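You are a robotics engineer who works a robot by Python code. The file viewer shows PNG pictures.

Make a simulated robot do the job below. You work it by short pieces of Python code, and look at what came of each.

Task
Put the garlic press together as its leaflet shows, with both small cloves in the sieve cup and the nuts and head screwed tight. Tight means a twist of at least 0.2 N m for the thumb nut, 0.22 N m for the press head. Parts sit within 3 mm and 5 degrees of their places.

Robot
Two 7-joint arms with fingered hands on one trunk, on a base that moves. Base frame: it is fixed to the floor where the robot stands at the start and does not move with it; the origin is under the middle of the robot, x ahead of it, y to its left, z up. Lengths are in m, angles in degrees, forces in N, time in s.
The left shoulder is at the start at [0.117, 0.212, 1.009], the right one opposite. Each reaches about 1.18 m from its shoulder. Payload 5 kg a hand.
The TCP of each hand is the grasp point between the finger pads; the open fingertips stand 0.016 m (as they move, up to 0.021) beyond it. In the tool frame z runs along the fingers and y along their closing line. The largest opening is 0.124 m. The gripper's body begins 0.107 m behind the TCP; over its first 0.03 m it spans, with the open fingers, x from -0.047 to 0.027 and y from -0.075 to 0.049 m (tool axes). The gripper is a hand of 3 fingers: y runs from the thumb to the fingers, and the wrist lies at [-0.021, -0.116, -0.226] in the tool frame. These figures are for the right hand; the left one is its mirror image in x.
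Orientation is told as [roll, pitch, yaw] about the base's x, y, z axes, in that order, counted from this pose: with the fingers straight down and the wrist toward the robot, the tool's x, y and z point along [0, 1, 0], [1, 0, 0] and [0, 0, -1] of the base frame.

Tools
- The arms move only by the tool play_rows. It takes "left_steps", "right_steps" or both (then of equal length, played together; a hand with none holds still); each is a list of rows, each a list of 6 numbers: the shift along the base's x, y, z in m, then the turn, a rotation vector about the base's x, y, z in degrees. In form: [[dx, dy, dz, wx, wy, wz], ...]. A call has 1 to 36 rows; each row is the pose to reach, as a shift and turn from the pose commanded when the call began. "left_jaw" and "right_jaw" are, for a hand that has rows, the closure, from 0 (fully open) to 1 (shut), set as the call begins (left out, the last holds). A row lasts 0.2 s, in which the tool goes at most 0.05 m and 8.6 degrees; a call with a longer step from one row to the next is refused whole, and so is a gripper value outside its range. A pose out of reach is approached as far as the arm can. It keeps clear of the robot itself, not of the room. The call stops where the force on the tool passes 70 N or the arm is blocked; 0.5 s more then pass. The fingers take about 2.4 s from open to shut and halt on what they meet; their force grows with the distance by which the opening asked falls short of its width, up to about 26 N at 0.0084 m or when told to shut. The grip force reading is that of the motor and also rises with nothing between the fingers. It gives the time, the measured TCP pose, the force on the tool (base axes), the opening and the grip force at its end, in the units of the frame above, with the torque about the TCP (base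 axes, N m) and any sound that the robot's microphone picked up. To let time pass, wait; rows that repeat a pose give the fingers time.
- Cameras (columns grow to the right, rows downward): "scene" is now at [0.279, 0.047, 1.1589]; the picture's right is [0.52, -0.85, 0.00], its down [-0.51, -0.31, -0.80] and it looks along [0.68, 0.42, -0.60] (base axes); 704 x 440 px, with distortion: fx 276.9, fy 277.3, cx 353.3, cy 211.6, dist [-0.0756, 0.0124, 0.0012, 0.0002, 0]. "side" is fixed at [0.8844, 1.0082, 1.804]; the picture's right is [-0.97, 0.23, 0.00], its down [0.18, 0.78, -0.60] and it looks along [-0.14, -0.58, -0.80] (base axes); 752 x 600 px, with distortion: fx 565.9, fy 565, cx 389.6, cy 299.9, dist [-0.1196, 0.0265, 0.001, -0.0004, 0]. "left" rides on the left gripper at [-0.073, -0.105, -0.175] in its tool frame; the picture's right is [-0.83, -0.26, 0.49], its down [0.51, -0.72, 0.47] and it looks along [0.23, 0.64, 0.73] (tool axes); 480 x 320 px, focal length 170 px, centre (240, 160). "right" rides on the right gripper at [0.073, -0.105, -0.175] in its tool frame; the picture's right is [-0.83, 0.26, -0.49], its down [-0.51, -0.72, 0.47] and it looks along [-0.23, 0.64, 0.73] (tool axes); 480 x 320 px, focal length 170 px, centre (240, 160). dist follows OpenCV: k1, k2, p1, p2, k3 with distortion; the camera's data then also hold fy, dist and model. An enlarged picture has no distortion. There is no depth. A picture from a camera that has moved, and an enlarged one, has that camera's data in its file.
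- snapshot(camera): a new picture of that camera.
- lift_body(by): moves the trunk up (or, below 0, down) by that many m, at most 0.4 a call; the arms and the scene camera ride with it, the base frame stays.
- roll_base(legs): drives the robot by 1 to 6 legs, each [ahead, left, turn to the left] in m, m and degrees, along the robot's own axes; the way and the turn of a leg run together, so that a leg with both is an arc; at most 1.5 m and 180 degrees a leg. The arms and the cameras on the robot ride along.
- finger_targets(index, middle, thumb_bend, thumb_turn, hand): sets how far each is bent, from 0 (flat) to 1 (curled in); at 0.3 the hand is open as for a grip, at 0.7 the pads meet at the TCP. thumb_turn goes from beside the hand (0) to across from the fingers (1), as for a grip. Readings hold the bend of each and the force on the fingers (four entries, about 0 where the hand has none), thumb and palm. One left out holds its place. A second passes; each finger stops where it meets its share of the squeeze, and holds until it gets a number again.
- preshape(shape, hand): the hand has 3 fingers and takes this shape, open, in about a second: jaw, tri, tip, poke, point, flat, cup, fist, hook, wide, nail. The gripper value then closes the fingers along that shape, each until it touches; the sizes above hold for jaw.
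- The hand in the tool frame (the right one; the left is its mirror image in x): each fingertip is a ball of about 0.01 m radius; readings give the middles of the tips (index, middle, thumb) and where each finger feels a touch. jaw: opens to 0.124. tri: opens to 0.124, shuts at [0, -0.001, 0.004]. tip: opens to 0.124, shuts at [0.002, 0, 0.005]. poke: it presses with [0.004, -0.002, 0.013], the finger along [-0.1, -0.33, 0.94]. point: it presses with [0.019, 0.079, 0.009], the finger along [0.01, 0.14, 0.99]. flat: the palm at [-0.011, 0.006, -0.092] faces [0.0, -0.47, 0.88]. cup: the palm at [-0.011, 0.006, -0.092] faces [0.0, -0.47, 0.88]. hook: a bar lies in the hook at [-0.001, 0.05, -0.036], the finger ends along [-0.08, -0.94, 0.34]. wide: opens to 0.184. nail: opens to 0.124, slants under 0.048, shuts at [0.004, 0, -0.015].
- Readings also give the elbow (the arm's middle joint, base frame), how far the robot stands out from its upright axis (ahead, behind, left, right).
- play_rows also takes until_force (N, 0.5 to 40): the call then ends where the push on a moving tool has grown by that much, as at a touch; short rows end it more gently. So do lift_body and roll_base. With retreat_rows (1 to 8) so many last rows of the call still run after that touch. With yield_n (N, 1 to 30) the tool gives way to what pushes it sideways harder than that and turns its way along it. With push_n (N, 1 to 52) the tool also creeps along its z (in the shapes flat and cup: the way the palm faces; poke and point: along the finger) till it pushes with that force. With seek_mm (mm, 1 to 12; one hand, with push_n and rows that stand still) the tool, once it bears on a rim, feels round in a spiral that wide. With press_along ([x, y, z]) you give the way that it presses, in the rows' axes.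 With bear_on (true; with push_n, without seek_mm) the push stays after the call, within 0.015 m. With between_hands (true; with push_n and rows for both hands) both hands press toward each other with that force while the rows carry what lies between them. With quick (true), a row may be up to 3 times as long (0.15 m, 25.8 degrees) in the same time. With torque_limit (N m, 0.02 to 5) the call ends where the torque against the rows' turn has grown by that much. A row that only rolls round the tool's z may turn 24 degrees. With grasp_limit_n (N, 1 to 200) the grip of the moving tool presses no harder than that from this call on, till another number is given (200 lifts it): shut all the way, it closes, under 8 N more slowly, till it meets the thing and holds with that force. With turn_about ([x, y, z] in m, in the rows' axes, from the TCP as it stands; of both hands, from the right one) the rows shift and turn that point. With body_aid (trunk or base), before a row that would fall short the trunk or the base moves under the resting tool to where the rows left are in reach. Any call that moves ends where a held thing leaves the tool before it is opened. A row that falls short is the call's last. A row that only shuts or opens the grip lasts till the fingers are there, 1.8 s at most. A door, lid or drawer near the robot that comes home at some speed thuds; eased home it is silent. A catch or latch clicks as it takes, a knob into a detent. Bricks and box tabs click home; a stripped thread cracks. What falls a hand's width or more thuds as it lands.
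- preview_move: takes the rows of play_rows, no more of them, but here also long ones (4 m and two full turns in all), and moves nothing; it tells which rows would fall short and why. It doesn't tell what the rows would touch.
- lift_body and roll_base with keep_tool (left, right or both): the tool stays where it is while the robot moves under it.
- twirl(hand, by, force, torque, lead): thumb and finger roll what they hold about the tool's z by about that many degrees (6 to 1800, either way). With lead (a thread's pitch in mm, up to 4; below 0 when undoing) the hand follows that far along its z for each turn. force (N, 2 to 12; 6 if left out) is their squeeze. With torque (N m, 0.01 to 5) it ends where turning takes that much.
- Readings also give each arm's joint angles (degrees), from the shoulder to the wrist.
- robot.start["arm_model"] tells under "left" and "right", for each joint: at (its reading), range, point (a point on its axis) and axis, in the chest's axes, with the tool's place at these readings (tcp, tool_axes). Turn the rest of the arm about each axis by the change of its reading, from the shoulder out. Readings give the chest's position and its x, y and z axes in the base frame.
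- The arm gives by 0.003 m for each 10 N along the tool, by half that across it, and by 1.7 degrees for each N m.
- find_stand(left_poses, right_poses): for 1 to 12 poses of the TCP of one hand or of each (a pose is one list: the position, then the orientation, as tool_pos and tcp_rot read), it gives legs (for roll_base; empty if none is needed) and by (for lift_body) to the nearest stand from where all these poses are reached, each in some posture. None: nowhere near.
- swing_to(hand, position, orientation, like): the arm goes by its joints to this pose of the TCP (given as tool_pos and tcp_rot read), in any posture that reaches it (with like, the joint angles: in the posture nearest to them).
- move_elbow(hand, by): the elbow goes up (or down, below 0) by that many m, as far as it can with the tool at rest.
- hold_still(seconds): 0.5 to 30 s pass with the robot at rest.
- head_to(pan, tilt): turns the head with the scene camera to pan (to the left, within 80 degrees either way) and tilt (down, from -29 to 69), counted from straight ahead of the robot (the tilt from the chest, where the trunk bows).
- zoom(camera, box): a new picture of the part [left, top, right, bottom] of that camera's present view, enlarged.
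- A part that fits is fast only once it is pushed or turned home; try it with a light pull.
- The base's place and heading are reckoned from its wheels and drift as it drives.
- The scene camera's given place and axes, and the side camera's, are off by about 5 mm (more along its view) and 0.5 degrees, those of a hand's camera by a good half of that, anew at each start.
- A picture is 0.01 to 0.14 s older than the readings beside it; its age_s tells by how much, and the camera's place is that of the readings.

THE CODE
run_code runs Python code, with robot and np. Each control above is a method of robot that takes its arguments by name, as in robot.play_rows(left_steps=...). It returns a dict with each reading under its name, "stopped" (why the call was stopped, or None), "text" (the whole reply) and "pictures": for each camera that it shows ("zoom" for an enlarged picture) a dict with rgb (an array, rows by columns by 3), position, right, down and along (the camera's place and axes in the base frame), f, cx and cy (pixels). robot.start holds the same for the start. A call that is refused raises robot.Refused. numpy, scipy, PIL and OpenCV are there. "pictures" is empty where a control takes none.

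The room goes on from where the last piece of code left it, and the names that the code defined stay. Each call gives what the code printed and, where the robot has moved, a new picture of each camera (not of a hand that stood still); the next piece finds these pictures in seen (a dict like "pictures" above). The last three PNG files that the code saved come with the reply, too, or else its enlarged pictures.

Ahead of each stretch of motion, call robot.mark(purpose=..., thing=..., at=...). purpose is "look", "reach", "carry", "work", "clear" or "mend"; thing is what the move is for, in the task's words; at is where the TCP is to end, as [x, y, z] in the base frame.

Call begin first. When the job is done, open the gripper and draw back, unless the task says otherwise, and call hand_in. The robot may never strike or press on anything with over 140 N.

Request:
begin()

```text
The code runs in /workdir/runs/start0.
time: 0.0
left_tool_pos: [0.4754, 0.5568, 1.1519]
left_tcp_rot: [-0.1, 0.0, 0.1]
left_contact_force: [-0.8, -0.5, -0.4]
left_moment: [0.01, -0.01, 0.01]
left_grip_width: 0.1238
left_grasp_force: 0.1
left_shape: jaw
left_bend: [0.3, 0.3, 0.3, 0.97]
left_finger forces: [0.0, 0.0, 0.0, 0.0, 0.1, 0.1]
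left_fingertips: [[-0.0087, 0.0708, 0.0044], [0.0164, 0.0714, 0.0047], [0.0006, -0.0717, 0.0023]]
left_joint angles: [41.4, 86.7, 56.7, 112.2, 95.6, -110.5, 20.8]
left_elbow: [0.137, 0.6911, 1.0121]
right_tool_pos: [0.6588, 0.0674, 1.1796]
right_tcp_rot: [0.0, 0.0, -0.1]
right_contact_force: [-0.6, 0.1, -0.5]
right_moment: [-0.02, -0.02, 0.0]
right_grip_width: 0.1236
right_grasp_force: 0.0
right_shape: jaw
right_bend: [0.3, 0.3, 0.3, 0.97]
right_finger forces: [0.0, 0.1, 0.1, 0.1, 0.0, 0.0]
right_fingertips: [[0.0087, 0.0712, 0.0035], [-0.0157, 0.0717, 0.0049], [0.0, -0.0716, 0.0024]]
right_joint angles: [149.9, 19.0, -61.3, 102.0, 77.6, -115.2, 76.2]
right_elbow: [0.548, -0.3379, 1.1839]
trunk travel left (down, up): [-0.2, 0.363]
robot x, y, heading: [0.0002, -0.0007, -0.1]
stands out: [0.754, 0.304, 0.766, 0.421]
chest position: [0.1027, 0.0002, 1.022]
chest axes: [[0.766, 0.0, -0.6429], [0.0, 1.0, 0.0], [0.6429, 0.0, 0.766]]
head pan, tilt: [31.6, 36.7]
at 0 s; pictures: scene, right, left, side
```

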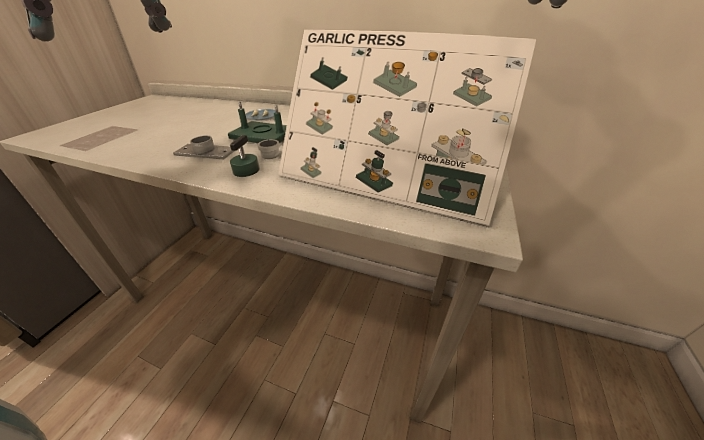

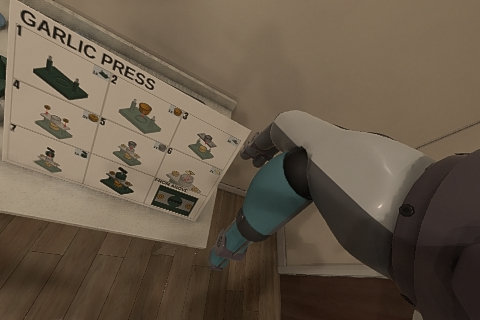

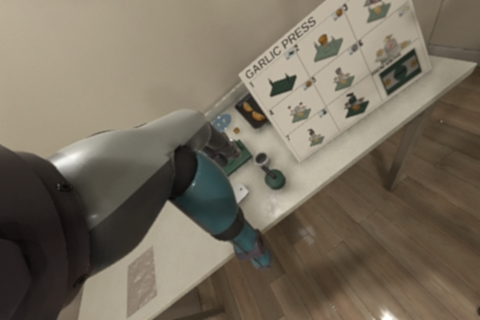

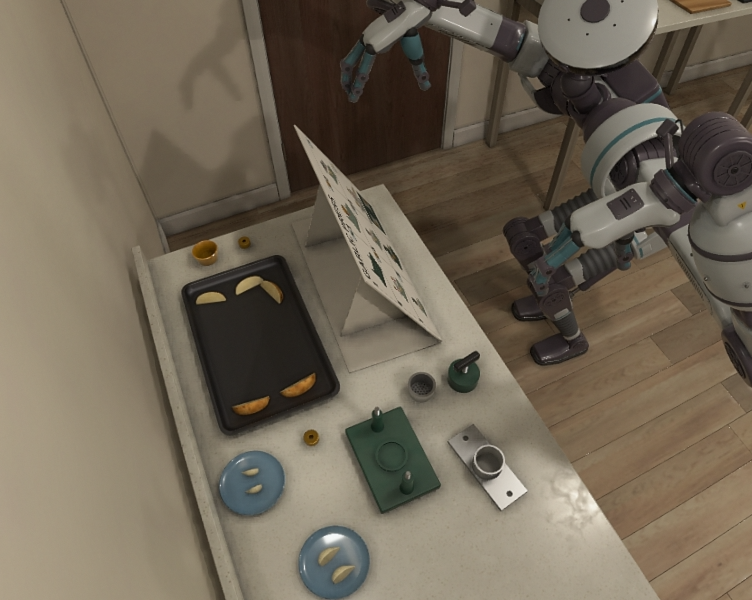

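```python
from PIL import Image
import cv2, json
print(robot.start.keys())
def sv(p,name):
    Image.fromarray(p['rgb']).save(name)
r=robot.zoom(camera='scene',box=[280,25,540,230])
p=r['pictures']['zoom']; print({k:v for k,v in p.items() if k!='rgb'}, p['rgb'].shape)
sv(p,'leaf.png')
print(json.dumps(robot.start['arm_model'],default=str))
```

```text
dict_keys(['stopped', 'text', 'time', 'left_tool_pos', 'left_tcp_rot', 'left_contact_force', 'left_moment', 'left_grip_width', 'left_grasp_force', 'left_shape', 'left_bend', 'left_finger forces', 'left_fingertips', 'left_joint angles', 'left_elbow', 'right_tool_pos', 'right_tcp_rot', 'right_contact_force', 'right_moment', 'right_grip_width', 'right_grasp_force', 'right_shape', 'right_bend', 'right_finger forces', 'right_fingertips', 'right_joint angles', 'right_elbow', 'trunk travel left (down, up)', 'robot x, y, heading', 'stands out', 'chest position', 'chest axes', 'head pan, tilt', 'pictures', 'arm_model'])
{'position': array([0.279 , 0.047 , 1.1589]), 'right': array([ 0.5235, -0.852 ,  0.    ]), 'down': array([-0.5094, -0.313 , -0.8016]), 'along': array([ 0.683 ,  0.4197, -0.5979]), 'f': 558.4, 'cx': 227.3, 'cy': 403.4, 'age_s': 0.04} (442, 704, 3)
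{"left": {"at": [41.43, 86.69, 56.7, 112.17, 95.64, -110.52, 20.76], "range": [[-66.0, 170.0], [-23.0, 147.0], [-147.0, 147.0], [2.0, 144.0], [-164.0, 164.0], [-115.0, 115.0], [-172.0, 172.0]], "point": [[0.02, 0.1279, 0.0], [0.02, 0.2117, 0.0], [0.0255, 0.355, -0.0062], [0.0332, 0.6911, 0.0148], [0.0122, 0.678, 0.1585], [-0.0312, 0.5784, 0.4384], [0.0224, 0.5784, 0.426]], "axis": [[0.0, -1.0, 0.0], [0.7498, 0.0, 0.6617], [-0.0383, -0.9983, 0.0433], [0.9893, -0.0317, 0.1422], [0.1446, 0.3319, -0.9322], [-0.0796, -0.9351, -0.3453], [-0.9744, 0.0, 0.2248]], "slides": [false, false, false, false, false, false, false], "tcp": [0.2024, 0.557, 0.3401], "tool_axes": [[0.0, 1.0, 0.0], [0.766, 0.0, 0.6429], [0.6429, 0.0, -0.766]]}, "right": {"at": [149.85, 18.99, -61.28, 102.02, 77.59, -115.17, 76.17], "range": [[-66.0, 170.0], [-23.0, 147.0], [-147.0, 147.0], [2.0, 144.0], [-164.0, 164.0], [-115.0, 115.0], [-172.0, 172.0]], "point": [[0.02, -0.128, 0.0], [0.02, -0.2117, 0.0], [0.0881, -0.2584, 0.1173], [0.2374, -0.3376, 0.4087], [0.2004, -0.2187, 0.4845], [0.0908, 0.0452, 0.5767], [0.1444, 0.0452, 0.5643]], "axis": [[0.0, -1.0, 0.0], [0.8648, 0.0, -0.5022], [0.4749, -0.3254, 0.8177], [-0.8369, -0.4543, 0.3052], [-0.3651, 0.8789, 0.3071], [0.2184, -0.2398, 0.946], [0.9744, -0.0004, -0.225]], "slides": [false, false, false, false, false, false, false], "tcp": [0.3245, 0.0665, 0.4783], "tool_axes": [[0.0006, 1.0, 0.0007], [0.7661, -0.0009, 0.6427], [0.6427, 0.0002, -0.7661]]}}
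at 0 s; pictures: leaf.png
```

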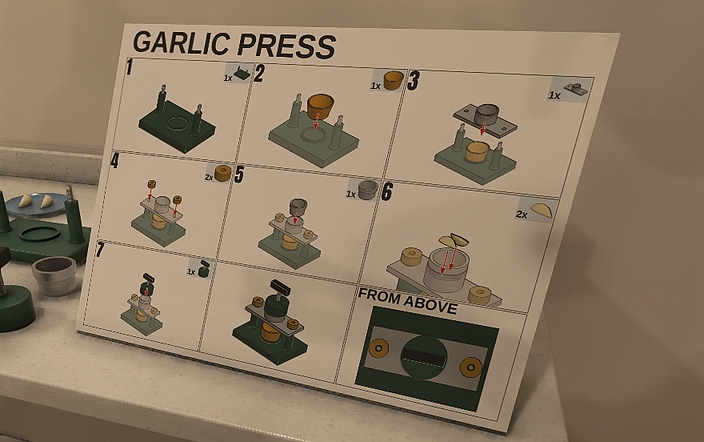

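```python
def zm(cam,box,name=None):
    p=robot.zoom(camera=cam,box=box)['pictures']['zoom']
    if name: sv(p,name)
    return p
a=zm('scene',[295,42,425,115],'a.png')
b=zm('scene',[410,50,530,170],'b.png')
c=zm('scene',[280,85,420,200],'c.png')
```

```text
at 0 s; pictures: a.png, b.png, c.png
```

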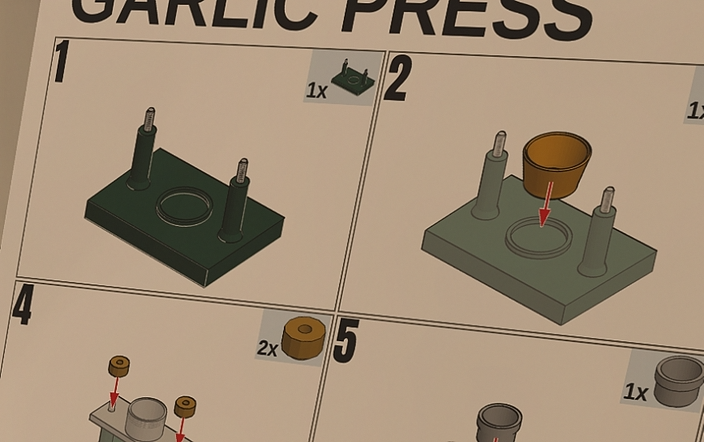

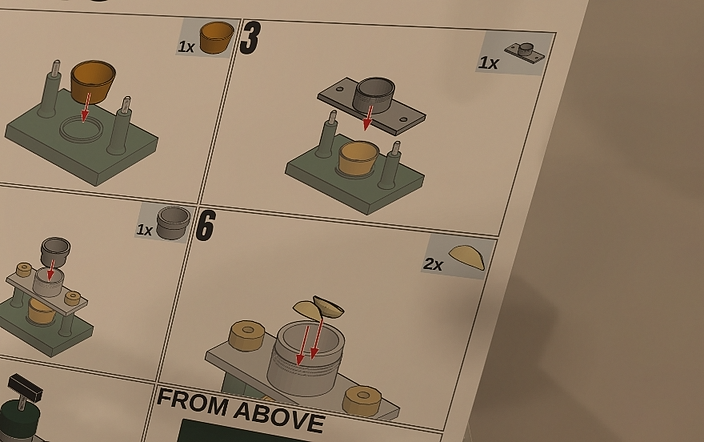

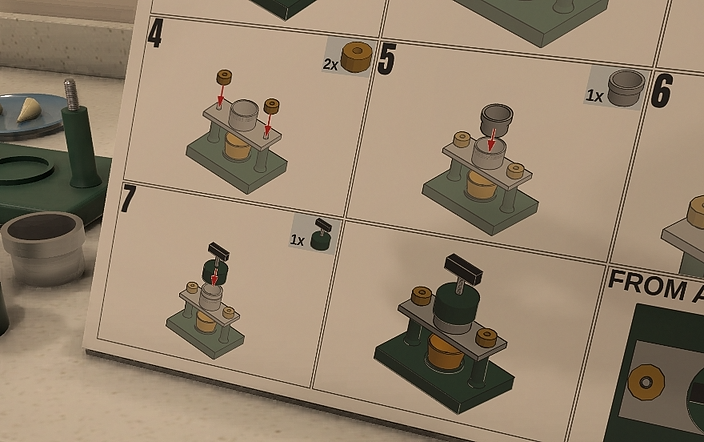

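```python
a=zm('scene',[400,140,510,230],'a.png')
b=zm('side',[330,335,540,520],'b.png')
c=zm('side',[200,410,400,600],'c.png')
```

```text
at 0 s; pictures: a.png, b.png, c.png
```

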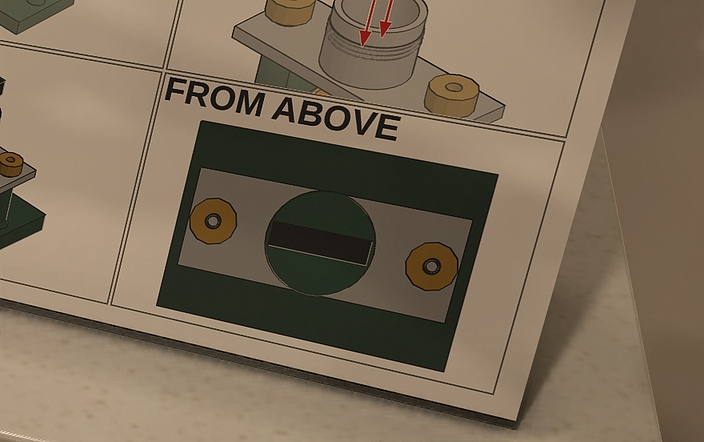

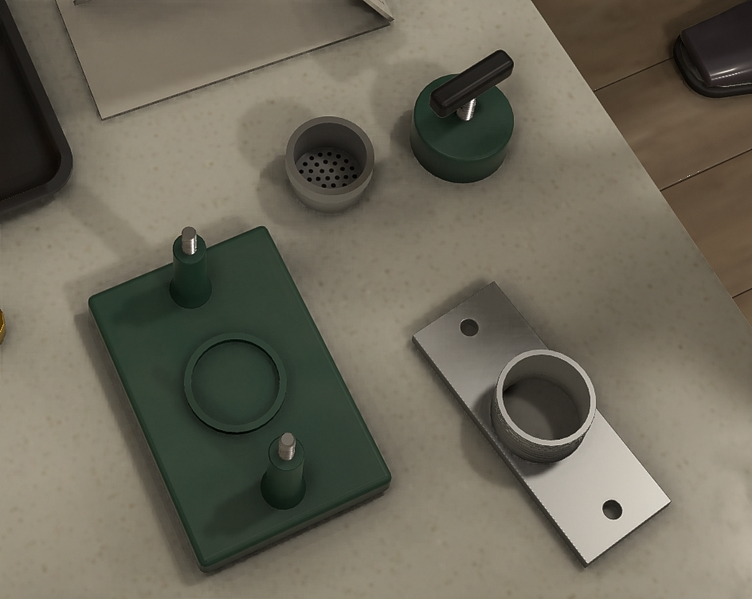

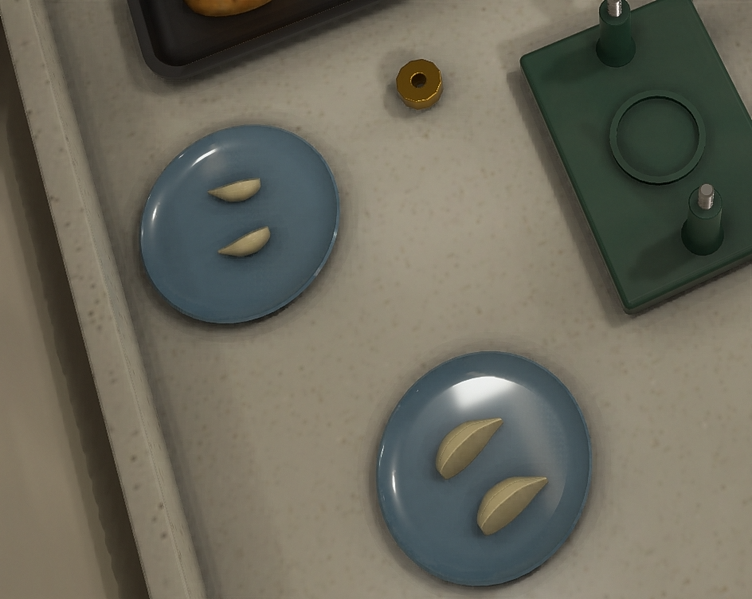

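```python
print({k:v for k,v in robot.start['pictures']['side'].items() if k!='rgb'})
S1=zm('side',[170,215,295,315],'a.png')
C1=zm('scene',[165,95,295,185],'b.png')
S2=zm('side',[330,335,540,520])
S3=zm('side',[200,410,400,600])
for p in (S1,C1,S2,S3): print({k:v for k,v in p.items() if k!='rgb'}, p['rgb'].shape)
```

```text
{'position': array([0.8844, 1.0082, 1.804 ]), 'right': array([-0.9732,  0.23  ,  0.    ]), 'down': array([ 0.1845,  0.7806, -0.5972]), 'along': array([-0.1374, -0.5812, -0.8021]), 'f': 565.9, 'cx': 389.6, 'cy': 299.9, 'fy': 565.0, 'dist': array([-0.1196,  0.0265,  0.001 , -0.0004,  0.    ]), 'model': 'radial', 'age_s': 0.044}
{'position': array([0.8844, 1.0082, 1.804 ]), 'right': array([-0.9732,  0.23  ,  0.    ]), 'down': array([ 0.1845,  0.7806, -0.5972]), 'along': array([-0.1374, -0.5812, -0.8021]), 'f': 3291.0, 'cx': 1303.8, 'cy': 507.5, 'age_s': 0.044} (599, 752, 3)
{'position': array([0.279 , 0.047 , 1.1589]), 'right': array([ 0.5235, -0.852 ,  0.    ]), 'down': array([-0.5094, -0.313 , -0.8016]), 'along': array([ 0.683 ,  0.4197, -0.5979]), 'f': 1275.0, 'cx': 942.5, 'cy': 564.5, 'age_s': 0.04} (442, 704, 3)
{'position': array([0.8844, 1.0082, 1.804 ]), 'right': array([-0.9732,  0.23  ,  0.    ]), 'down': array([ 0.1845,  0.7806, -0.5972]), 'along': array([-0.1374, -0.5812, -0.8021]), 'f': 1775.2, 'cx': 228.8, 'cy': -110.6, 'age_s': 0.044} (599, 752, 3)
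{'position': array([0.8844, 1.0082, 1.804 ]), 'right': array([-0.9732,  0.23  ,  0.    ]), 'down': array([ 0.1845,  0.7806, -0.5972]), 'along': array([-0.1374, -0.5812, -0.8021]), 'f': 1662.2, 'cx': 651.5, 'cy': -325.2, 'age_s': 0.044} (599, 752, 3)
at 0 s; pictures: a.png, b.png
```

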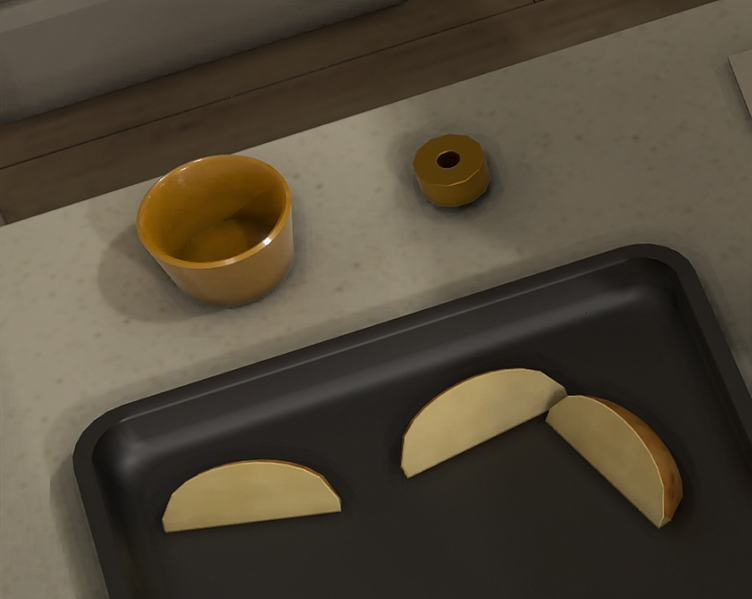

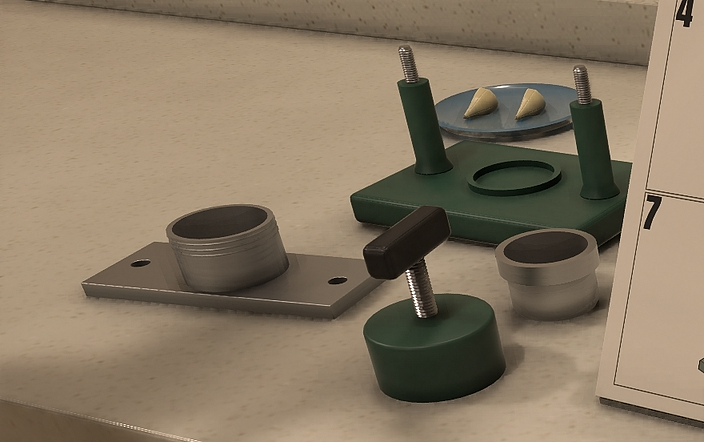

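```python
np.set_printoptions(precision=4,suppress=True,linewidth=160)
def ray(p,u,v):
    if 'dist' in p and p.get('dist') is not None and np.any(p['dist']):
        K=np.array([[p['f'],0,p['cx']],[0,p.get('fy',p['f']),p['cy']],[0,0,1]])
        x,y=cv2.undistortPoints(np.array([[[u,v]]],float),K,np.array(p['dist']))[0,0]
    else:
        x=(u-p['cx'])/p['f']; y=(v-p['cy'])/p['f']
    d=x*np.array(p['right'])+y*np.array(p['down'])+np.array(p['along'])
    return np.array(p['position']),d/np.linalg.norm(d)
def onz(p,u,v,z):
    o,d=ray(p,u,v); return o+d*(z-o[2])/d[2]
def tri(*obs):
    A=np.zeros((3,3));b=np.zeros(3);R=[]
    for p,u,v in obs:
        o,d=ray(p,u,v);M=np.eye(3)-np.outer(d,d);A+=M;b+=M@o;R.append((o,M))
    X=np.linalg.solve(A,b)
    return X,[round(float(np.linalg.norm(M@(X-o))),4) for o,M in R]
def proj(p,X):
    X=np.atleast_2d(X)-np.array(p['position'])
    c=np.stack([X@np.array(p['right']),X@np.array(p['down']),X@np.array(p['along'])],1)
    if 'dist' in p and p.get('dist') is not None and np.any(p['dist']):
        K=np.array([[p['f'],0,p['cx']],[0,p.get('fy',p['f']),p['cy']],[0,0,1]])
        return cv2.projectPoints(c,np.zeros(3),np.zeros(3),K,np.array(p['dist']))[0][:,0]
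    return np.stack([p['f']*c[:,0]/c[:,2]+p['cx'],p['f']*c[:,1]/c[:,2]+p['cy']],1)
pts={'studL top':((405,47),(287,439)),'studR top':((580,67),(189,233)),
'ring':((514,174),(235,381)),'bridge holeL':((141,263),(612,509)),'bridge holeR':((338,281),(469,327)),
'barrel top':((220,221),(545,397)),'sieve top':((547,246),(330,155)),
'bridge cornerFL':((82,284),(670,502)),'bridge cornerFR':((333,306),(494,282)),'base cornerFL':((351,195),(390,480)),
'head top':((428,319),(463,115))}
for k,(a,b) in pts.items(): print(k,*tri((C1,*a),(S2,*b)))
```

```text
studL top [0.7846 0.7249 0.9547] [0.004, 0.004]
studR top [0.808  0.608  0.9549] [0.0034, 0.0034]
ring [0.796  0.6656 0.8866] [0.0043, 0.0043]
bridge holeL [0.6182 0.7709 0.8701] [0.0051, 0.0051]
bridge holeR [0.6602 0.659  0.8702] [0.0049, 0.0049]
barrel top [0.6397 0.7156 0.8987] [0.0052, 0.0052]
sieve top [0.7128 0.551  0.8953] [0.0042, 0.0042]
bridge cornerFL [0.5867 0.7741 0.8689] [0.0053, 0.0053]
bridge cornerFR [0.6387 0.6362 0.8697] [0.0043, 0.0043]
base cornerFL [0.7293 0.7332 0.8811] [0.0042, 0.0042]
head top [0.6279 0.5418 0.8912] [0.0055, 0.0055]
at 0 s; pictures: none, as the robot has not moved
```

```python
SD=robot.start['pictures']['side']; SC=robot.start['pictures']['scene']
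for k,(p,u,v,z) in {'bowl rim':(S1,215,210,0.895),'bowl bot':(S1,230,268,0.86),'nut2 top':(S1,449,159,0.876),'nut1 top':(S3,419,80,0.876),
 'clove1':(S3,237,190,0.872),'clove2':(S3,247,242,0.872),'plate':(S3,240,224,0.868),'plate2':(S3,484,468,0.868),
 'table FR':(SD,384,185,0.86),'table F':(SD,655,599,0.86),'table BR':(SD,148,260,0.86),'table B':(SD,243,599,0.86),
 'leaf foot FL':(SD,441,342,0.86),'leaf foot BL':(SD,349,368,0.86),'leaf foot BR':(SD,292,222,0.86),
 'tray a':(SD,181,285,0.88),'tray b':(SD,283,253,0.88),'tray c':(SD,341,391,0.88),'tray d':(SD,224,436,0.88)}.items():
    print(k,onz(p,u,v,z))
print('leaf top L',tri((SC,304,30),(SD,358,278)))
print('leaf top R',tri((SC,536,39),(SD,295,125)))
print('leaf bot L',tri((SC,278,175),(SD,441,342)))
print('table FR',tri((SC,522,260),(SD,384,185)))
print('table FL', onz(SC,0,148,0.86), onz(SC,150,95,0.86))
print('legs',onz(SC,420,420,0),onz(SC,137,301,0),onz(SC,436,303,0),onz(SC,209,237,0))
for a,b in [((209,193),(261,183)),((219,252),(270,231))]:
    A=onz(S3,*a,0.868);B=onz(S3,*b,0.868);print(A,B,np.linalg.norm(A-B))
for a,b in [((440,475),(502,419)),((480,530),(548,478))]:
    A=onz(S3,*a,0.868);B=onz(S3,*b,0.868);print(A,B,np.linalg.norm(A-B))
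```

```text
bowl rim [1.0884 0.1238 0.895 ]
bowl bot [1.0918 0.1209 0.86  ]
nut2 top [1.0048 0.0994 0.876 ]
nut1 top [0.9272 0.5939 0.876 ]
clove1 [1.0378 0.6338 0.872 ]
clove2 [1.0349 0.6646 0.872 ]
plate [1.0385 0.6521 0.868 ]
plate2 [0.9263 0.8086 0.868 ]
table FR [ 0.6547 -0.0235  0.86  ]
table F [0.4539 0.9847 0.86  ]
table BR [1.2254 0.09   0.86  ]
table B [1.0736 0.8304 0.86  ]
leaf foot FL [0.6478 0.4485 0.86  ]
leaf foot BL [0.8356 0.4645 0.86  ]
leaf foot BR [0.8921 0.0508 0.86  ]
tray a [1.1456 0.199  0.88  ]
tray b [0.923  0.1608 0.88  ]
tray c [0.8601 0.5201 0.88  ]
tray d [1.0766 0.5614 0.88  ]
leaf top L (array([0.8021, 0.48  , 1.1337]), [0.0087, 0.0087])
leaf top R (array([0.8513, 0.0593, 1.1314]), [0.0006, 0.0006])
leaf bot L (array([0.6452, 0.4569, 0.8675]), [0.006, 0.006])
table FR (array([ 0.6539, -0.0236,  0.8581]), [0.0014, 0.0014])
table FL [0.3313 1.3619 0.86  ] [0.9041 1.562  0.86  ]
legs [0.6708 0.0088 0.    ] [0.3843 1.4004 0.    ] [1.1778 0.1235 0.    ] [0.8938 1.5014 0.    ]
[1.0541 0.6302 0.868 ] [1.0247 0.6312 0.868 ] 0.029392806521729497
[1.0512 0.6651 0.868 ] [1.0224 0.6599 0.868 ] 0.02928258032969909
[0.949  0.8066 0.868 ] [0.913  0.7873 0.868 ] 0.04084196408893532
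[0.9333 0.8367 0.868 ] [0.895  0.8208 0.868 ] 0.04142321770275028
at 0 s; pictures: none, as the robot has not moved
```

```python
S4=zm('side',[205,415,330,525],'a.png')
S5=zm('side',[390,335,500,423],'b.png')
C2=zm('scene',[220,125,290,180],'c.png')
for p in (S4,S5,C2): print({k:v for k,v in p.items() if k in('f','cx','cy')}, p['rgb'].shape)
```

```text
{'f': 2912.1, 'cx': 1019.8, 'cy': -596.8} (599, 752, 3)
{'f': 3793.9, 'cx': 0.9, 'cy': -235.7} (599, 752, 3)
{'f': 2137.4, 'cx': 1125.6, 'cy': 686.4} (442, 704, 3)
at 0 s; pictures: a.png, b.png, c.png
```

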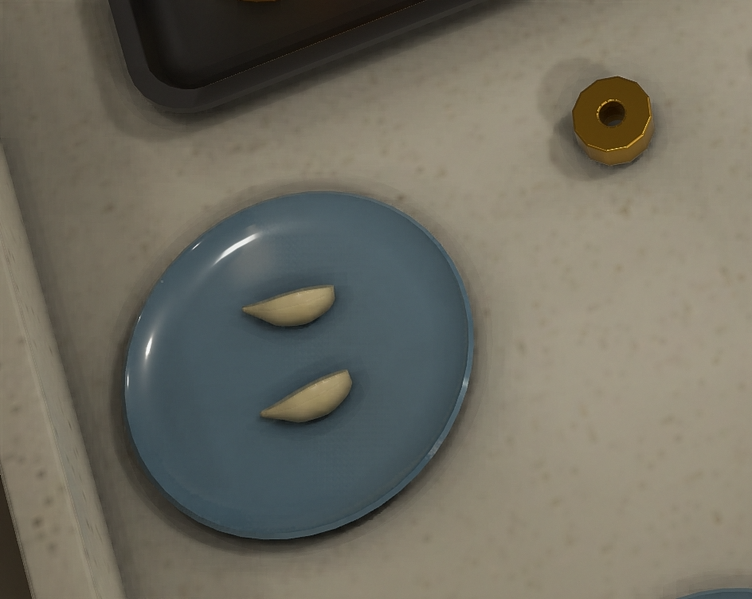

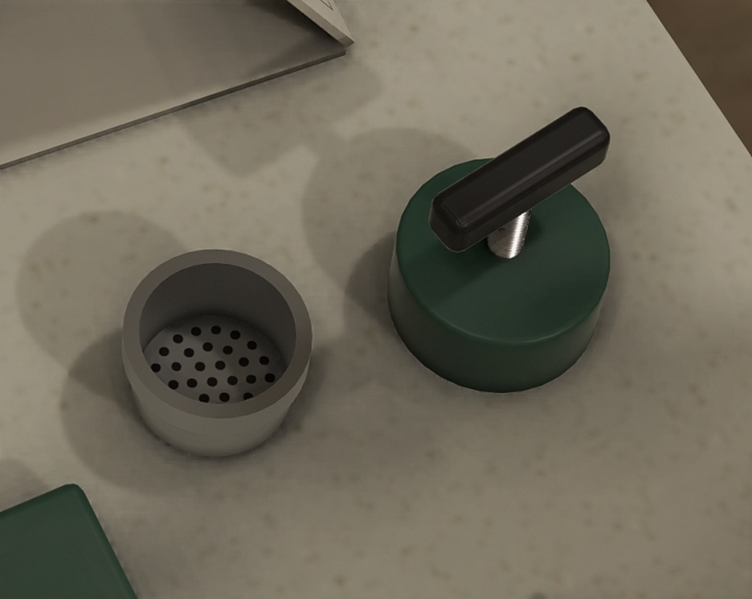

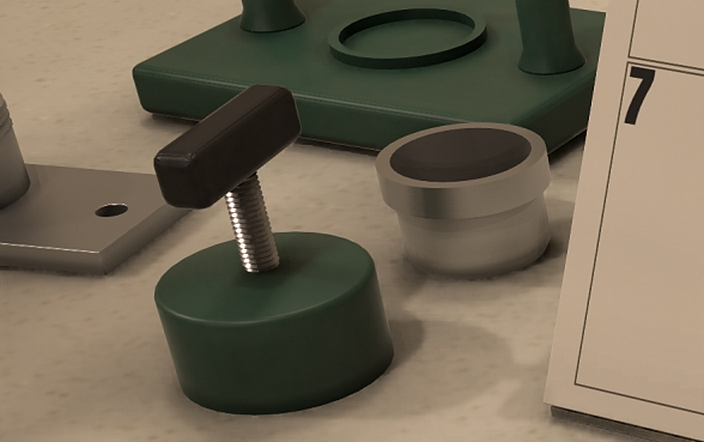

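```python
O=np.array([0.654,-0.0235,0]); th=np.radians(11.3)
U=np.array([np.cos(th),np.sin(th),0]);V=np.array([-np.sin(th),np.cos(th),0]);Z=np.array([0,0,1.])
def T(X): X=np.array(X)-O; return np.array([X@U,X@V,X[2]])
def W(d,l,z): return O+d*U+l*V+z*Z
print('corner',T(onz(SC,672,358,0)),T(onz(SD,166,238,0)))
print('door',T(onz(SD,292,198,0)),T(onz(SD,440,163,0)),T(onz(SD,490,150,0)))
print('other table legs',T(onz(SD,492,172,0)),T(onz(SD,548,210,0)))
print('feet',onz(SD,533,360,0),onz(SD,512,312,0),onz(SD,585,350,0))
print('fridge',T(onz(SC,35,343,0)),T(onz(SC,105,292,0)))
for k,X in {'leafTL':[0.8021,0.48,1.1337],'leafTR':[0.8513,0.0593,1.1314],'leafBL':[0.6478,0.4485,0.86],'footBL':[0.8356,0.4645,0.86],'footBR':[0.8921,0.0508,0.86],
 'suppR':onz(SD,305,247,0.862),'suppL':onz(SD,340,335,0.862),'bowl':[1.09,0.122,0.86],'nut2':[1.0048,0.0994,0.876],'BR':[1.2254,0.09,0.86]}.items(): print(k,T(X))
a=zm('side',[330,0,752,340],'a.png')
b=zm('side',[320,0,480,128],'b.png')
r=robot.preview_move(right_steps=[[0.1,0,0,0,0,30]])
print(r)
```

```text
corner [ 0.5893 -0.9895  0.    ] [ 0.6257 -0.9779 -0.    ]
door [ 0.0345 -0.979   0.    ] [-0.7046 -0.9138 -0.    ] [-0.9832 -0.9014  0.    ]
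other table legs [-0.9041 -0.7518  0.    ] [-1.0043 -0.4204  0.    ]
feet [0.1211 0.0946 0.    ] [ 0.1203 -0.1305  0.    ] [-0.0898  0.101   0.    ]
fridge [-0.3344  1.6985  0.    ] [-0.0147  1.668   0.    ]
leafTL [0.2439 0.4647 1.1337]
leafTR [0.2097 0.0425 1.1314]
leafBL [0.0864 0.4641 0.86  ]
footBL [0.2737 0.443  0.86  ]
footBR [0.248  0.0262 0.86  ]
suppR [0.2468 0.1154 0.862 ]
suppL [0.2619 0.367  0.862 ]
bowl [0.4561 0.0572 0.86  ]
nut2 [0.3681 0.0518 0.876 ]
BR [ 0.5826 -0.0007  0.86  ]
{'stopped': None, 'text': 'every row is in reach\nright fingertips at the last pose, as now bent (base frame): [[0.815, 0.11, 1.176], [0.829, 0.089, 1.175], [0.696, 0.031, 1.178]]', 'every row is in reach': '', 'right fingertips at the last pose, as now bent (base frame)': [[0.815, 0.11, 1.176], [0.829, 0.089, 1.175], [0.696, 0.031, 1.178]], 'pictures': {}}
at 0 s; pictures: scene, side, a.png, b.png
```

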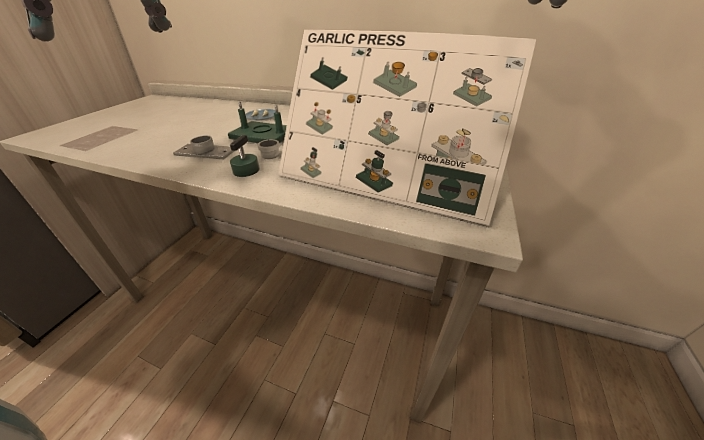

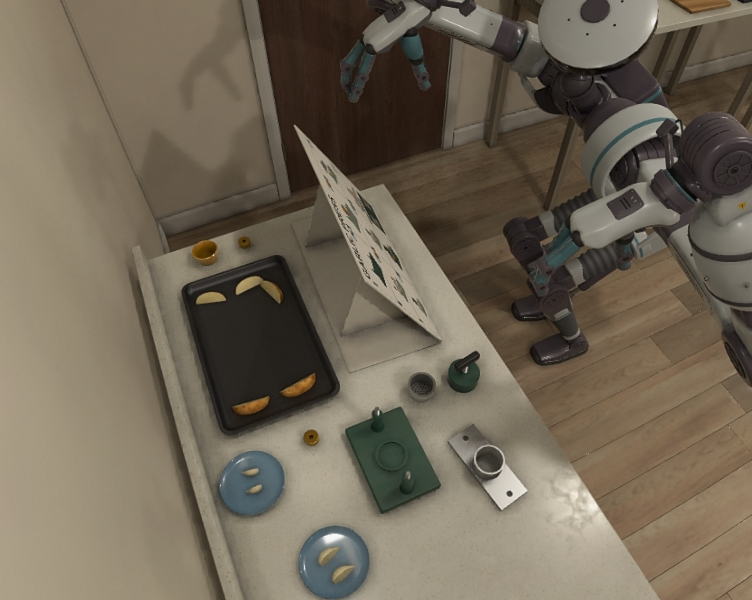

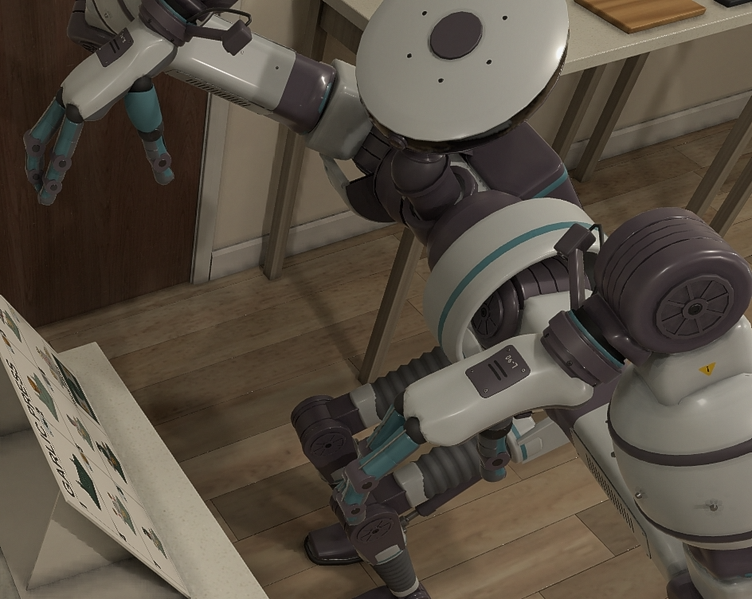

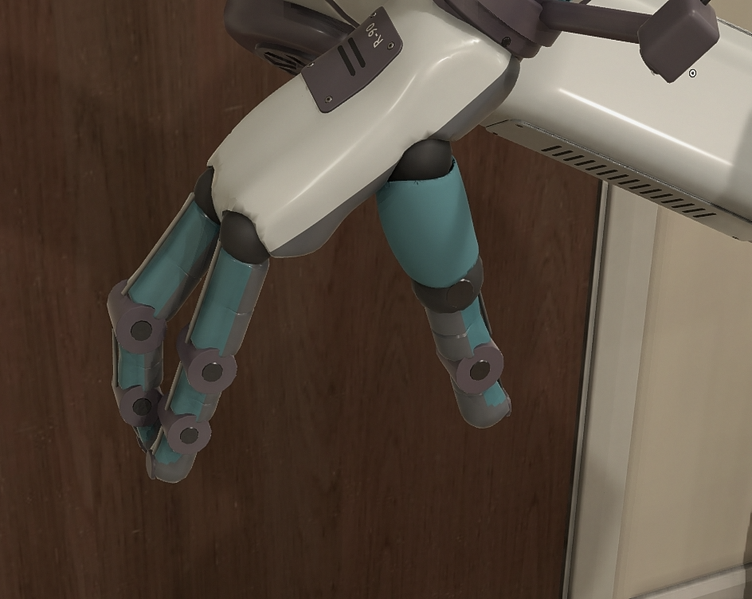

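```python
from scipy.spatial.transform import Rotation as Rot
from scipy.optimize import least_squares
AM=robot.start['arm_model']
R0=np.array([[0,1,0],[1,0,0],[0,0,-1.]]).T   # columns: tool x,y,z in base
def rpy2R(rpy): return Rot.from_euler('xyz',rpy,degrees=True).as_matrix()@R0
def R2rpy(R): return Rot.from_matrix(R@R0.T).as_euler('xyz',degrees=True)
def fk(hand,q,cp,cR):
    m=AM[hand]; R=np.eye(3); t=np.zeros(3); P=[]
    for i in range(7):
        p=np.array(m['point'][i]); a=np.array(m['axis'][i]); a=a/np.linalg.norm(a)
        P.append(R@p+t)
        Ri=Rot.from_rotvec(a*np.radians(q[i]-m['at'][i])).as_matrix()
        t=t+R@(p-Ri@p); R=R@Ri
    tcp=R@np.array(m['tcp'])+t; TR=R@np.array(m['tool_axes']).T
    return cR@tcp+cp, cR@TR, [cR@p+cp for p in P]
def chest(r): return np.array(r['chest position']),np.array(r['chest axes']).T
st=robot.start
for h in('left','right'):
    p,R,P=fk(h,st[h+'_joint angles'],*chest(st)); print(p,R2rpy(R),st[h+'_tool_pos'],P[3],st[h+'_elbow'],P[5],P[6])
def ik(hand,pos,R,cp,cR,q0,elbow=None,w=0.02):
    lo,hi=np.array(AM[hand]['range']).T
    def f(q):
        p,RR,P=fk(hand,q,cp,cR)
        e=[(p-pos)*10,Rot.from_matrix(RR@R.T).as_rotvec()*2]
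        e.append((P[3]-elbow)*w if elbow is not None else (q-q0)*1e-4)
        return np.concatenate(e)
    s=least_squares(f,np.clip(q0,lo+1e-3,hi-1e-3),bounds=(lo,hi),x_scale=50)
    p,RR,P=fk(hand,s.x,cp,cR)
    return s.x,np.linalg.norm(p-pos),np.degrees(Rot.from_matrix(RR@R.T).magnitude()),P
# leaflet as a point cloud (table frame)
LP=[]
for a in np.linspace(0,1,30):
    bot=np.array([0.0864,0.465,0.86])*(1-a)+np.array([0.055,0.042,0.86])*a
    top=np.array([0.244,0.47,1.135])*(1-a)+np.array([0.21,0.04,1.135])*a
    for b in np.linspace(0,1,20): LP.append(W(*(bot*(1-b)+top*b)))
LP=np.array(LP)
def segd(A,B,P=None):
    P=LP if P is None else P
    t=np.clip((P-A)@(B-A)/((B-A)@(B-A)),0,1); return np.min(np.linalg.norm(P-(A+t[:,None]*(B-A)),axis=1))
print(robot.find_stand(left_poses=[list(W(0.456,0.057,0.885))+[0,0,-70]],right_poses=[list(W(0.368,0.052,0.876))+[0,0,90]]))
print(robot.find_stand(left_poses=[list(W(0.505,0.58,0.875))+[0,0,-80],list(W(0.274,0.649,1.0))+[0,0,11]],right_poses=[list(W(0.274,0.589,0.97))+[0,0,11]]))
```

```text
[0.4766 0.5571 1.1523] [ 0.0253 -0.003   0.0444] [0.4754, 0.5568, 1.1519] [0.1376 0.6913 1.0121] [0.137, 0.6911, 1.0121] [0.3608 0.5783 1.3778] [0.3939 0.5784 1.3338]
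[0.6588 0.0665 1.1801] [-0.0014 -0.006  -0.1199] [0.6588, 0.0674, 1.1796] [ 0.5471 -0.3375  1.1828] [0.548, -0.3379, 1.1839] [0.5429 0.0453 1.4057] [0.576  0.0453 1.3617]
{'stopped': None, 'text': 'legs: [[0.225, 0.0, 0.0]]\nby: 0.0', 'legs': [[0.225, 0.0, 0.0]], 'by': 0.0, 'pictures': {}}
{'stopped': None, 'text': 'legs: [[0.3, 0.15, 0.0]]\nby: 0.0', 'legs': [[0.3, 0.15, 0.0]], 'by': 0.0, 'pictures': {}}
at 0 s; pictures: scene, side
```

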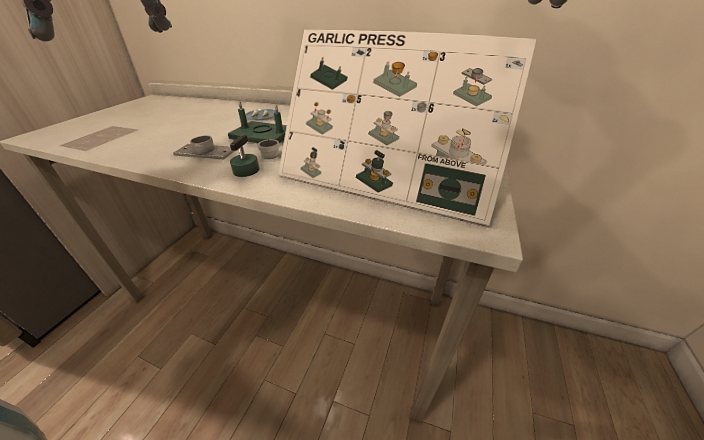

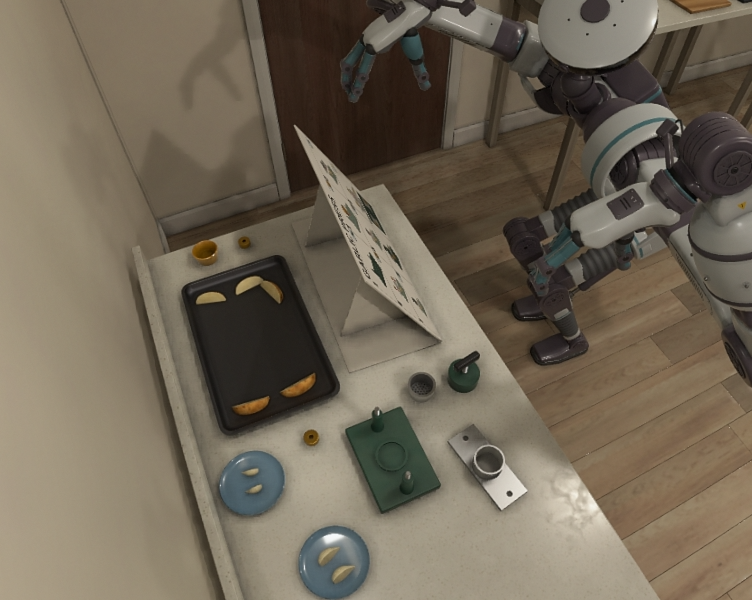

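```python
LAST=dict(robot.start)
def up(r,show=True,hands=('left','right')):
    global LAST
    LAST.update({k:v for k,v in r.items() if k!='pictures'})
    if show:
        print('t',r.get('time'),'stopped:',r.get('stopped'))
        for h in hands:
            if h+'_tool_pos' in r:
                print(' ',h,'pos',r[h+'_tool_pos'],'T',T(r[h+'_tool_pos']),'rot',r[h+'_tcp_rot'],'F',r[h+'_contact_force'],'M',r[h+'_moment'],'w',r[h+'_grip_width'],'gf',r[h+'_grasp_force'])
                print('    q',r[h+'_joint angles'],'elbowT',T(r[h+'_elbow']))
    return r
robot.mark(purpose='reach',thing='bowl and thumb nut behind the leaflet',at=[1.005,0.099,0.876])
r=robot.lift_body(by=0.35,keep_tool='both')
print(r['text']); up(r,False);
```

```text
time: 6.0
left_tool_pos: [0.4754, 0.557, 1.1496]
left_tcp_rot: [0.0, 0.2, 0.1]
left_contact_force: [-0.8, 0.1, -0.5]
left_moment: [0.02, -0.01, -0.01]
left_grip_width: 0.1238
left_grasp_force: 0.1
left_shape: jaw
left_bend: [0.3, 0.3, 0.3, 0.97]
left_finger forces: [0.1, 0.0, 0.0, 0.0, 0.1, 0.0]
left_fingertips: [[-0.0087, 0.0708, 0.0044], [0.0164, 0.0714, 0.0047], [0.0006, -0.0717, 0.0023]]
left_joint angles: [9.7, 48.8, 35.8, 122.9, 58.5, -99.8, 5.0]
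left_elbow: [0.043, 0.5848, 1.0676]
right_tool_pos: [0.6575, 0.0665, 1.177]
right_tcp_rot: [0.0, 0.2, 0.1]
right_contact_force: [0.3, 0.5, 0.2]
right_moment: [0.03, -0.01, -0.01]
right_grip_width: 0.1236
right_grasp_force: 0.1
right_shape: jaw
right_bend: [0.3, 0.3, 0.3, 0.97]
right_finger forces: [0.0, 0.1, 0.0, 0.0, 0.1, 0.0]
right_fingertips: [[0.0087, 0.0712, 0.0035], [-0.0157, 0.0717, 0.0049], [0.0, -0.0716, 0.0024]]
right_joint angles: [102.7, 26.0, -88.6, 109.9, 56.5, -87.7, 84.2]
right_elbow: [0.4616, -0.3898, 1.3895]
trunk travel left (down, up): [-0.55, 0.013]
robot x, y, heading: [0.0001, -0.0007, -0.1]
stands out: [0.754, 0.26, 0.675, 0.46]
chest position: [-0.0045, -0.0, 1.3711]
chest axes: [[0.9848, 0.0001, -0.1739], [-0.0001, 1.0, 0.0], [0.1739, 0.0, 0.9848]]
head pan, tilt: [31.6, 36.7]
at 6 s; pictures: scene, side
```

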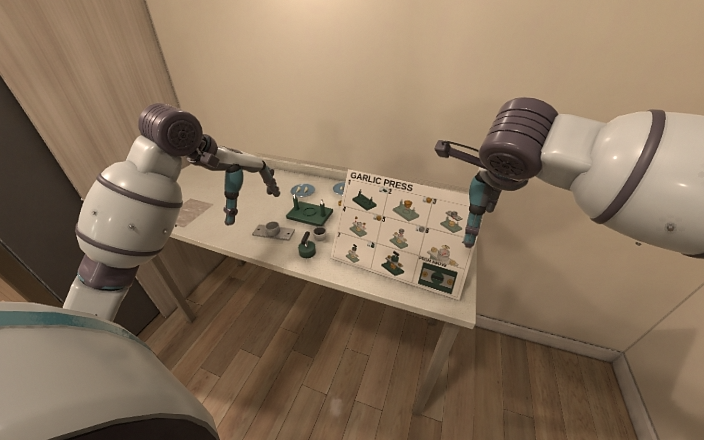

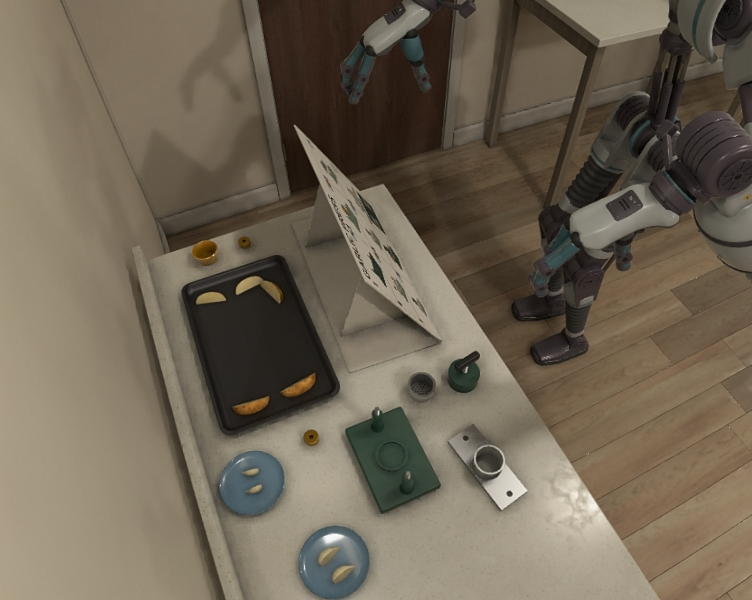

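```python
SC2=seen['scene']
cp0,cR0=chest(LAST)
def stand(d,l,h):
    Rz=Rot.from_euler('z',11.3+h,degrees=True).as_matrix()
    return W(d,l,0)+Rz@cp0, Rz@cR0
def clear(hand,pos,R,P):
    # forearm (r .078 in the middle, .06 at wrist), upper arm, hand, camera
    E,Wr=P[3],P[5]
    sx=1 if hand=='right' else -1
    cam=pos+R@np.array([sx*0.073,-0.105,-0.175])
    return min(segd(E,E*0.25+Wr*0.75)-0.08,segd(E,Wr)-0.065),segd(P[1],E)-0.07,segd(Wr,pos+R@np.array([0,0,-0.11]))-0.05,segd(cam,Wr)-0.025
for (d,l,h) in [(-0.25,0.15,0),(-0.25,0.0,0),(-0.22,-0.15,15)]:
    cp,cR=stand(d,l,h)
    for yaw in(-45,-70,-90):
        pos=W(0.456,0.057,0.885);R=rpy2R([0,0,yaw+11.3])
        out=[]
        for ez in(1.0,1.25,1.4,1.7):
            q,e,er,P=ik('left',pos,R,cp,cR,np.array([80,40,70,60,58,-60,0.]),elbow=W(0.1,l+0.6,ez))
            out.append(f"e{e:.3f} Ez{P[3][2]:.2f} cl{clear('left',pos,R,P)[0]:.3f}")
        print((d,l,h),'L',yaw,out,q.round())
    for yaw in(60,90):
        pos=W(0.368,0.052,0.876);R=rpy2R([0,0,yaw+11.3])
        out=[]
        for ez in(0.7,1.0,1.25,1.4):
            q,e,er,P=ik('right',pos,R,cp,cR,np.array([60,26,-60,70,56,-60,60.]),elbow=W(0.0,l-0.6,ez))
            out.append(f"e{e:.3f} Ez{P[3][2]:.2f} cl{min(clear('right',pos,R,P)):.3f}")
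        print((d,l,h),'R',yaw,out,q.round())
```

```text
(-0.25, 0.15, 0) L -45 ['e0.000 Ez1.09 cl-0.073', 'e0.000 Ez1.21 cl-0.037', 'e0.000 Ez1.29 cl0.012', 'e0.000 Ez1.40 cl0.053'] [ 107.   14. -135.   89.   53.  -19.   65.]
(-0.25, 0.15, 0) L -70 ['e0.000 Ez1.10 cl-0.079', 'e0.000 Ez1.21 cl-0.029', 'e0.000 Ez1.29 cl0.025', 'e0.000 Ez1.40 cl0.075'] [ 106.   13. -135.   82.  133.  -13.  -35.]
(-0.25, 0.15, 0) L -90 ['e0.000 Ez1.11 cl-0.073', 'e0.000 Ez1.21 cl-0.021', 'e0.000 Ez1.28 cl0.033', 'e0.000 Ez1.38 cl0.089'] [ 105.   11. -134.   74.  160.  -29.  -77.]
(-0.25, 0.15, 0) R 60 ['e0.000 Ez0.98 cl0.064', 'e0.000 Ez1.07 cl0.064', 'e0.000 Ez1.22 cl0.064', 'e0.000 Ez1.32 cl0.064'] [  95.   46. -117.  104.   75.  -24.    5.]
(-0.25, 0.15, 0) R 90 ['e0.000 Ez0.99 cl0.101', 'e0.000 Ez1.07 cl0.116', 'e0.000 Ez1.21 cl0.123', 'e0.000 Ez1.31 cl0.123'] [  94.   43. -114.   94.  118.  -36.  -60.]
(-0.25, 0.0, 0) L -45 ['e0.000 Ez1.09 cl-0.074', 'e0.000 Ez1.23 cl-0.036', 'e0.000 Ez1.32 cl0.012', 'e0.000 Ez1.43 cl0.051'] [ 112.   25. -144.   95.   45.  -10.   67.]
(-0.25, 0.0, 0) L -70 ['e0.000 Ez1.10 cl-0.073', 'e0.000 Ez1.23 cl-0.027', 'e0.000 Ez1.32 cl0.027', 'e0.000 Ez1.42 cl0.074'] [ 111.   24. -143.   86.  164.  -15.  -71.]
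(-0.25, 0.0, 0) L -90 ['e0.000 Ez1.11 cl-0.076', 'e0.000 Ez1.23 cl-0.020', 'e0.000 Ez1.31 cl0.037', 'e0.000 Ez1.40 cl0.086'] [ 107.   24. -138.   79.  164.  -32.  -89.]
(-0.25, 0.0, 0) R 60 ['e0.000 Ez0.99 cl0.064', 'e0.000 Ez1.06 cl0.064', 'e0.000 Ez1.19 cl0.064', 'e0.000 Ez1.28 cl0.064'] [  90.   32. -110.  101.   60.  -32.   24.]
(-0.25, 0.0, 0) R 90 ['e0.000 Ez1.00 cl0.123', 'e0.000 Ez1.07 cl0.123', 'e0.000 Ez1.19 cl0.123', 'e0.000 Ez1.28 cl0.123'] [  90.   29. -108.   91.  105.  -36.  -41.]
(-0.22, -0.15, 15) L -45 ['e0.000 Ez1.09 cl-0.076', 'e0.000 Ez1.26 cl-0.034', 'e0.000 Ez1.36 cl0.009', 'e0.000 Ez1.44 cl0.039'] [ 113.   19. -147.   89.  164.   -5.  -58.]
(-0.22, -0.15, 15) L -70 ['e0.000 Ez1.10 cl-0.078', 'e0.000 Ez1.26 cl-0.025', 'e0.000 Ez1.35 cl0.024', 'e0.000 Ez1.40 cl0.050'] [ 108.   21. -139.   80.  164.  -27.  -83.]
(-0.22, -0.15, 15) L -90 ['e0.000 Ez1.11 cl-0.075', 'e0.000 Ez1.25 cl-0.018', 'e0.000 Ez1.33 cl0.034', 'e0.000 Ez1.38 cl0.063'] [ 105.   19. -137.   71.  164.  -44.  -99.]
(-0.22, -0.15, 15) R 60 ['e0.000 Ez0.97 cl0.064', 'e0.000 Ez1.02 cl0.064', 'e0.000 Ez1.13 cl0.064', 'e0.000 Ez1.22 cl0.064'] [ 80.  35. -98. 104.  44. -45.  41.]
(-0.22, -0.15, 15) R 90 ['e0.000 Ez0.98 cl0.123', 'e0.000 Ez1.04 cl0.123', 'e0.000 Ez1.14 cl0.123', 'e0.000 Ez1.23 cl0.123'] [ 81.  34. -97.  97.  81. -38. -14.]
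at 6 s; pictures: none, as the robot has not moved
```

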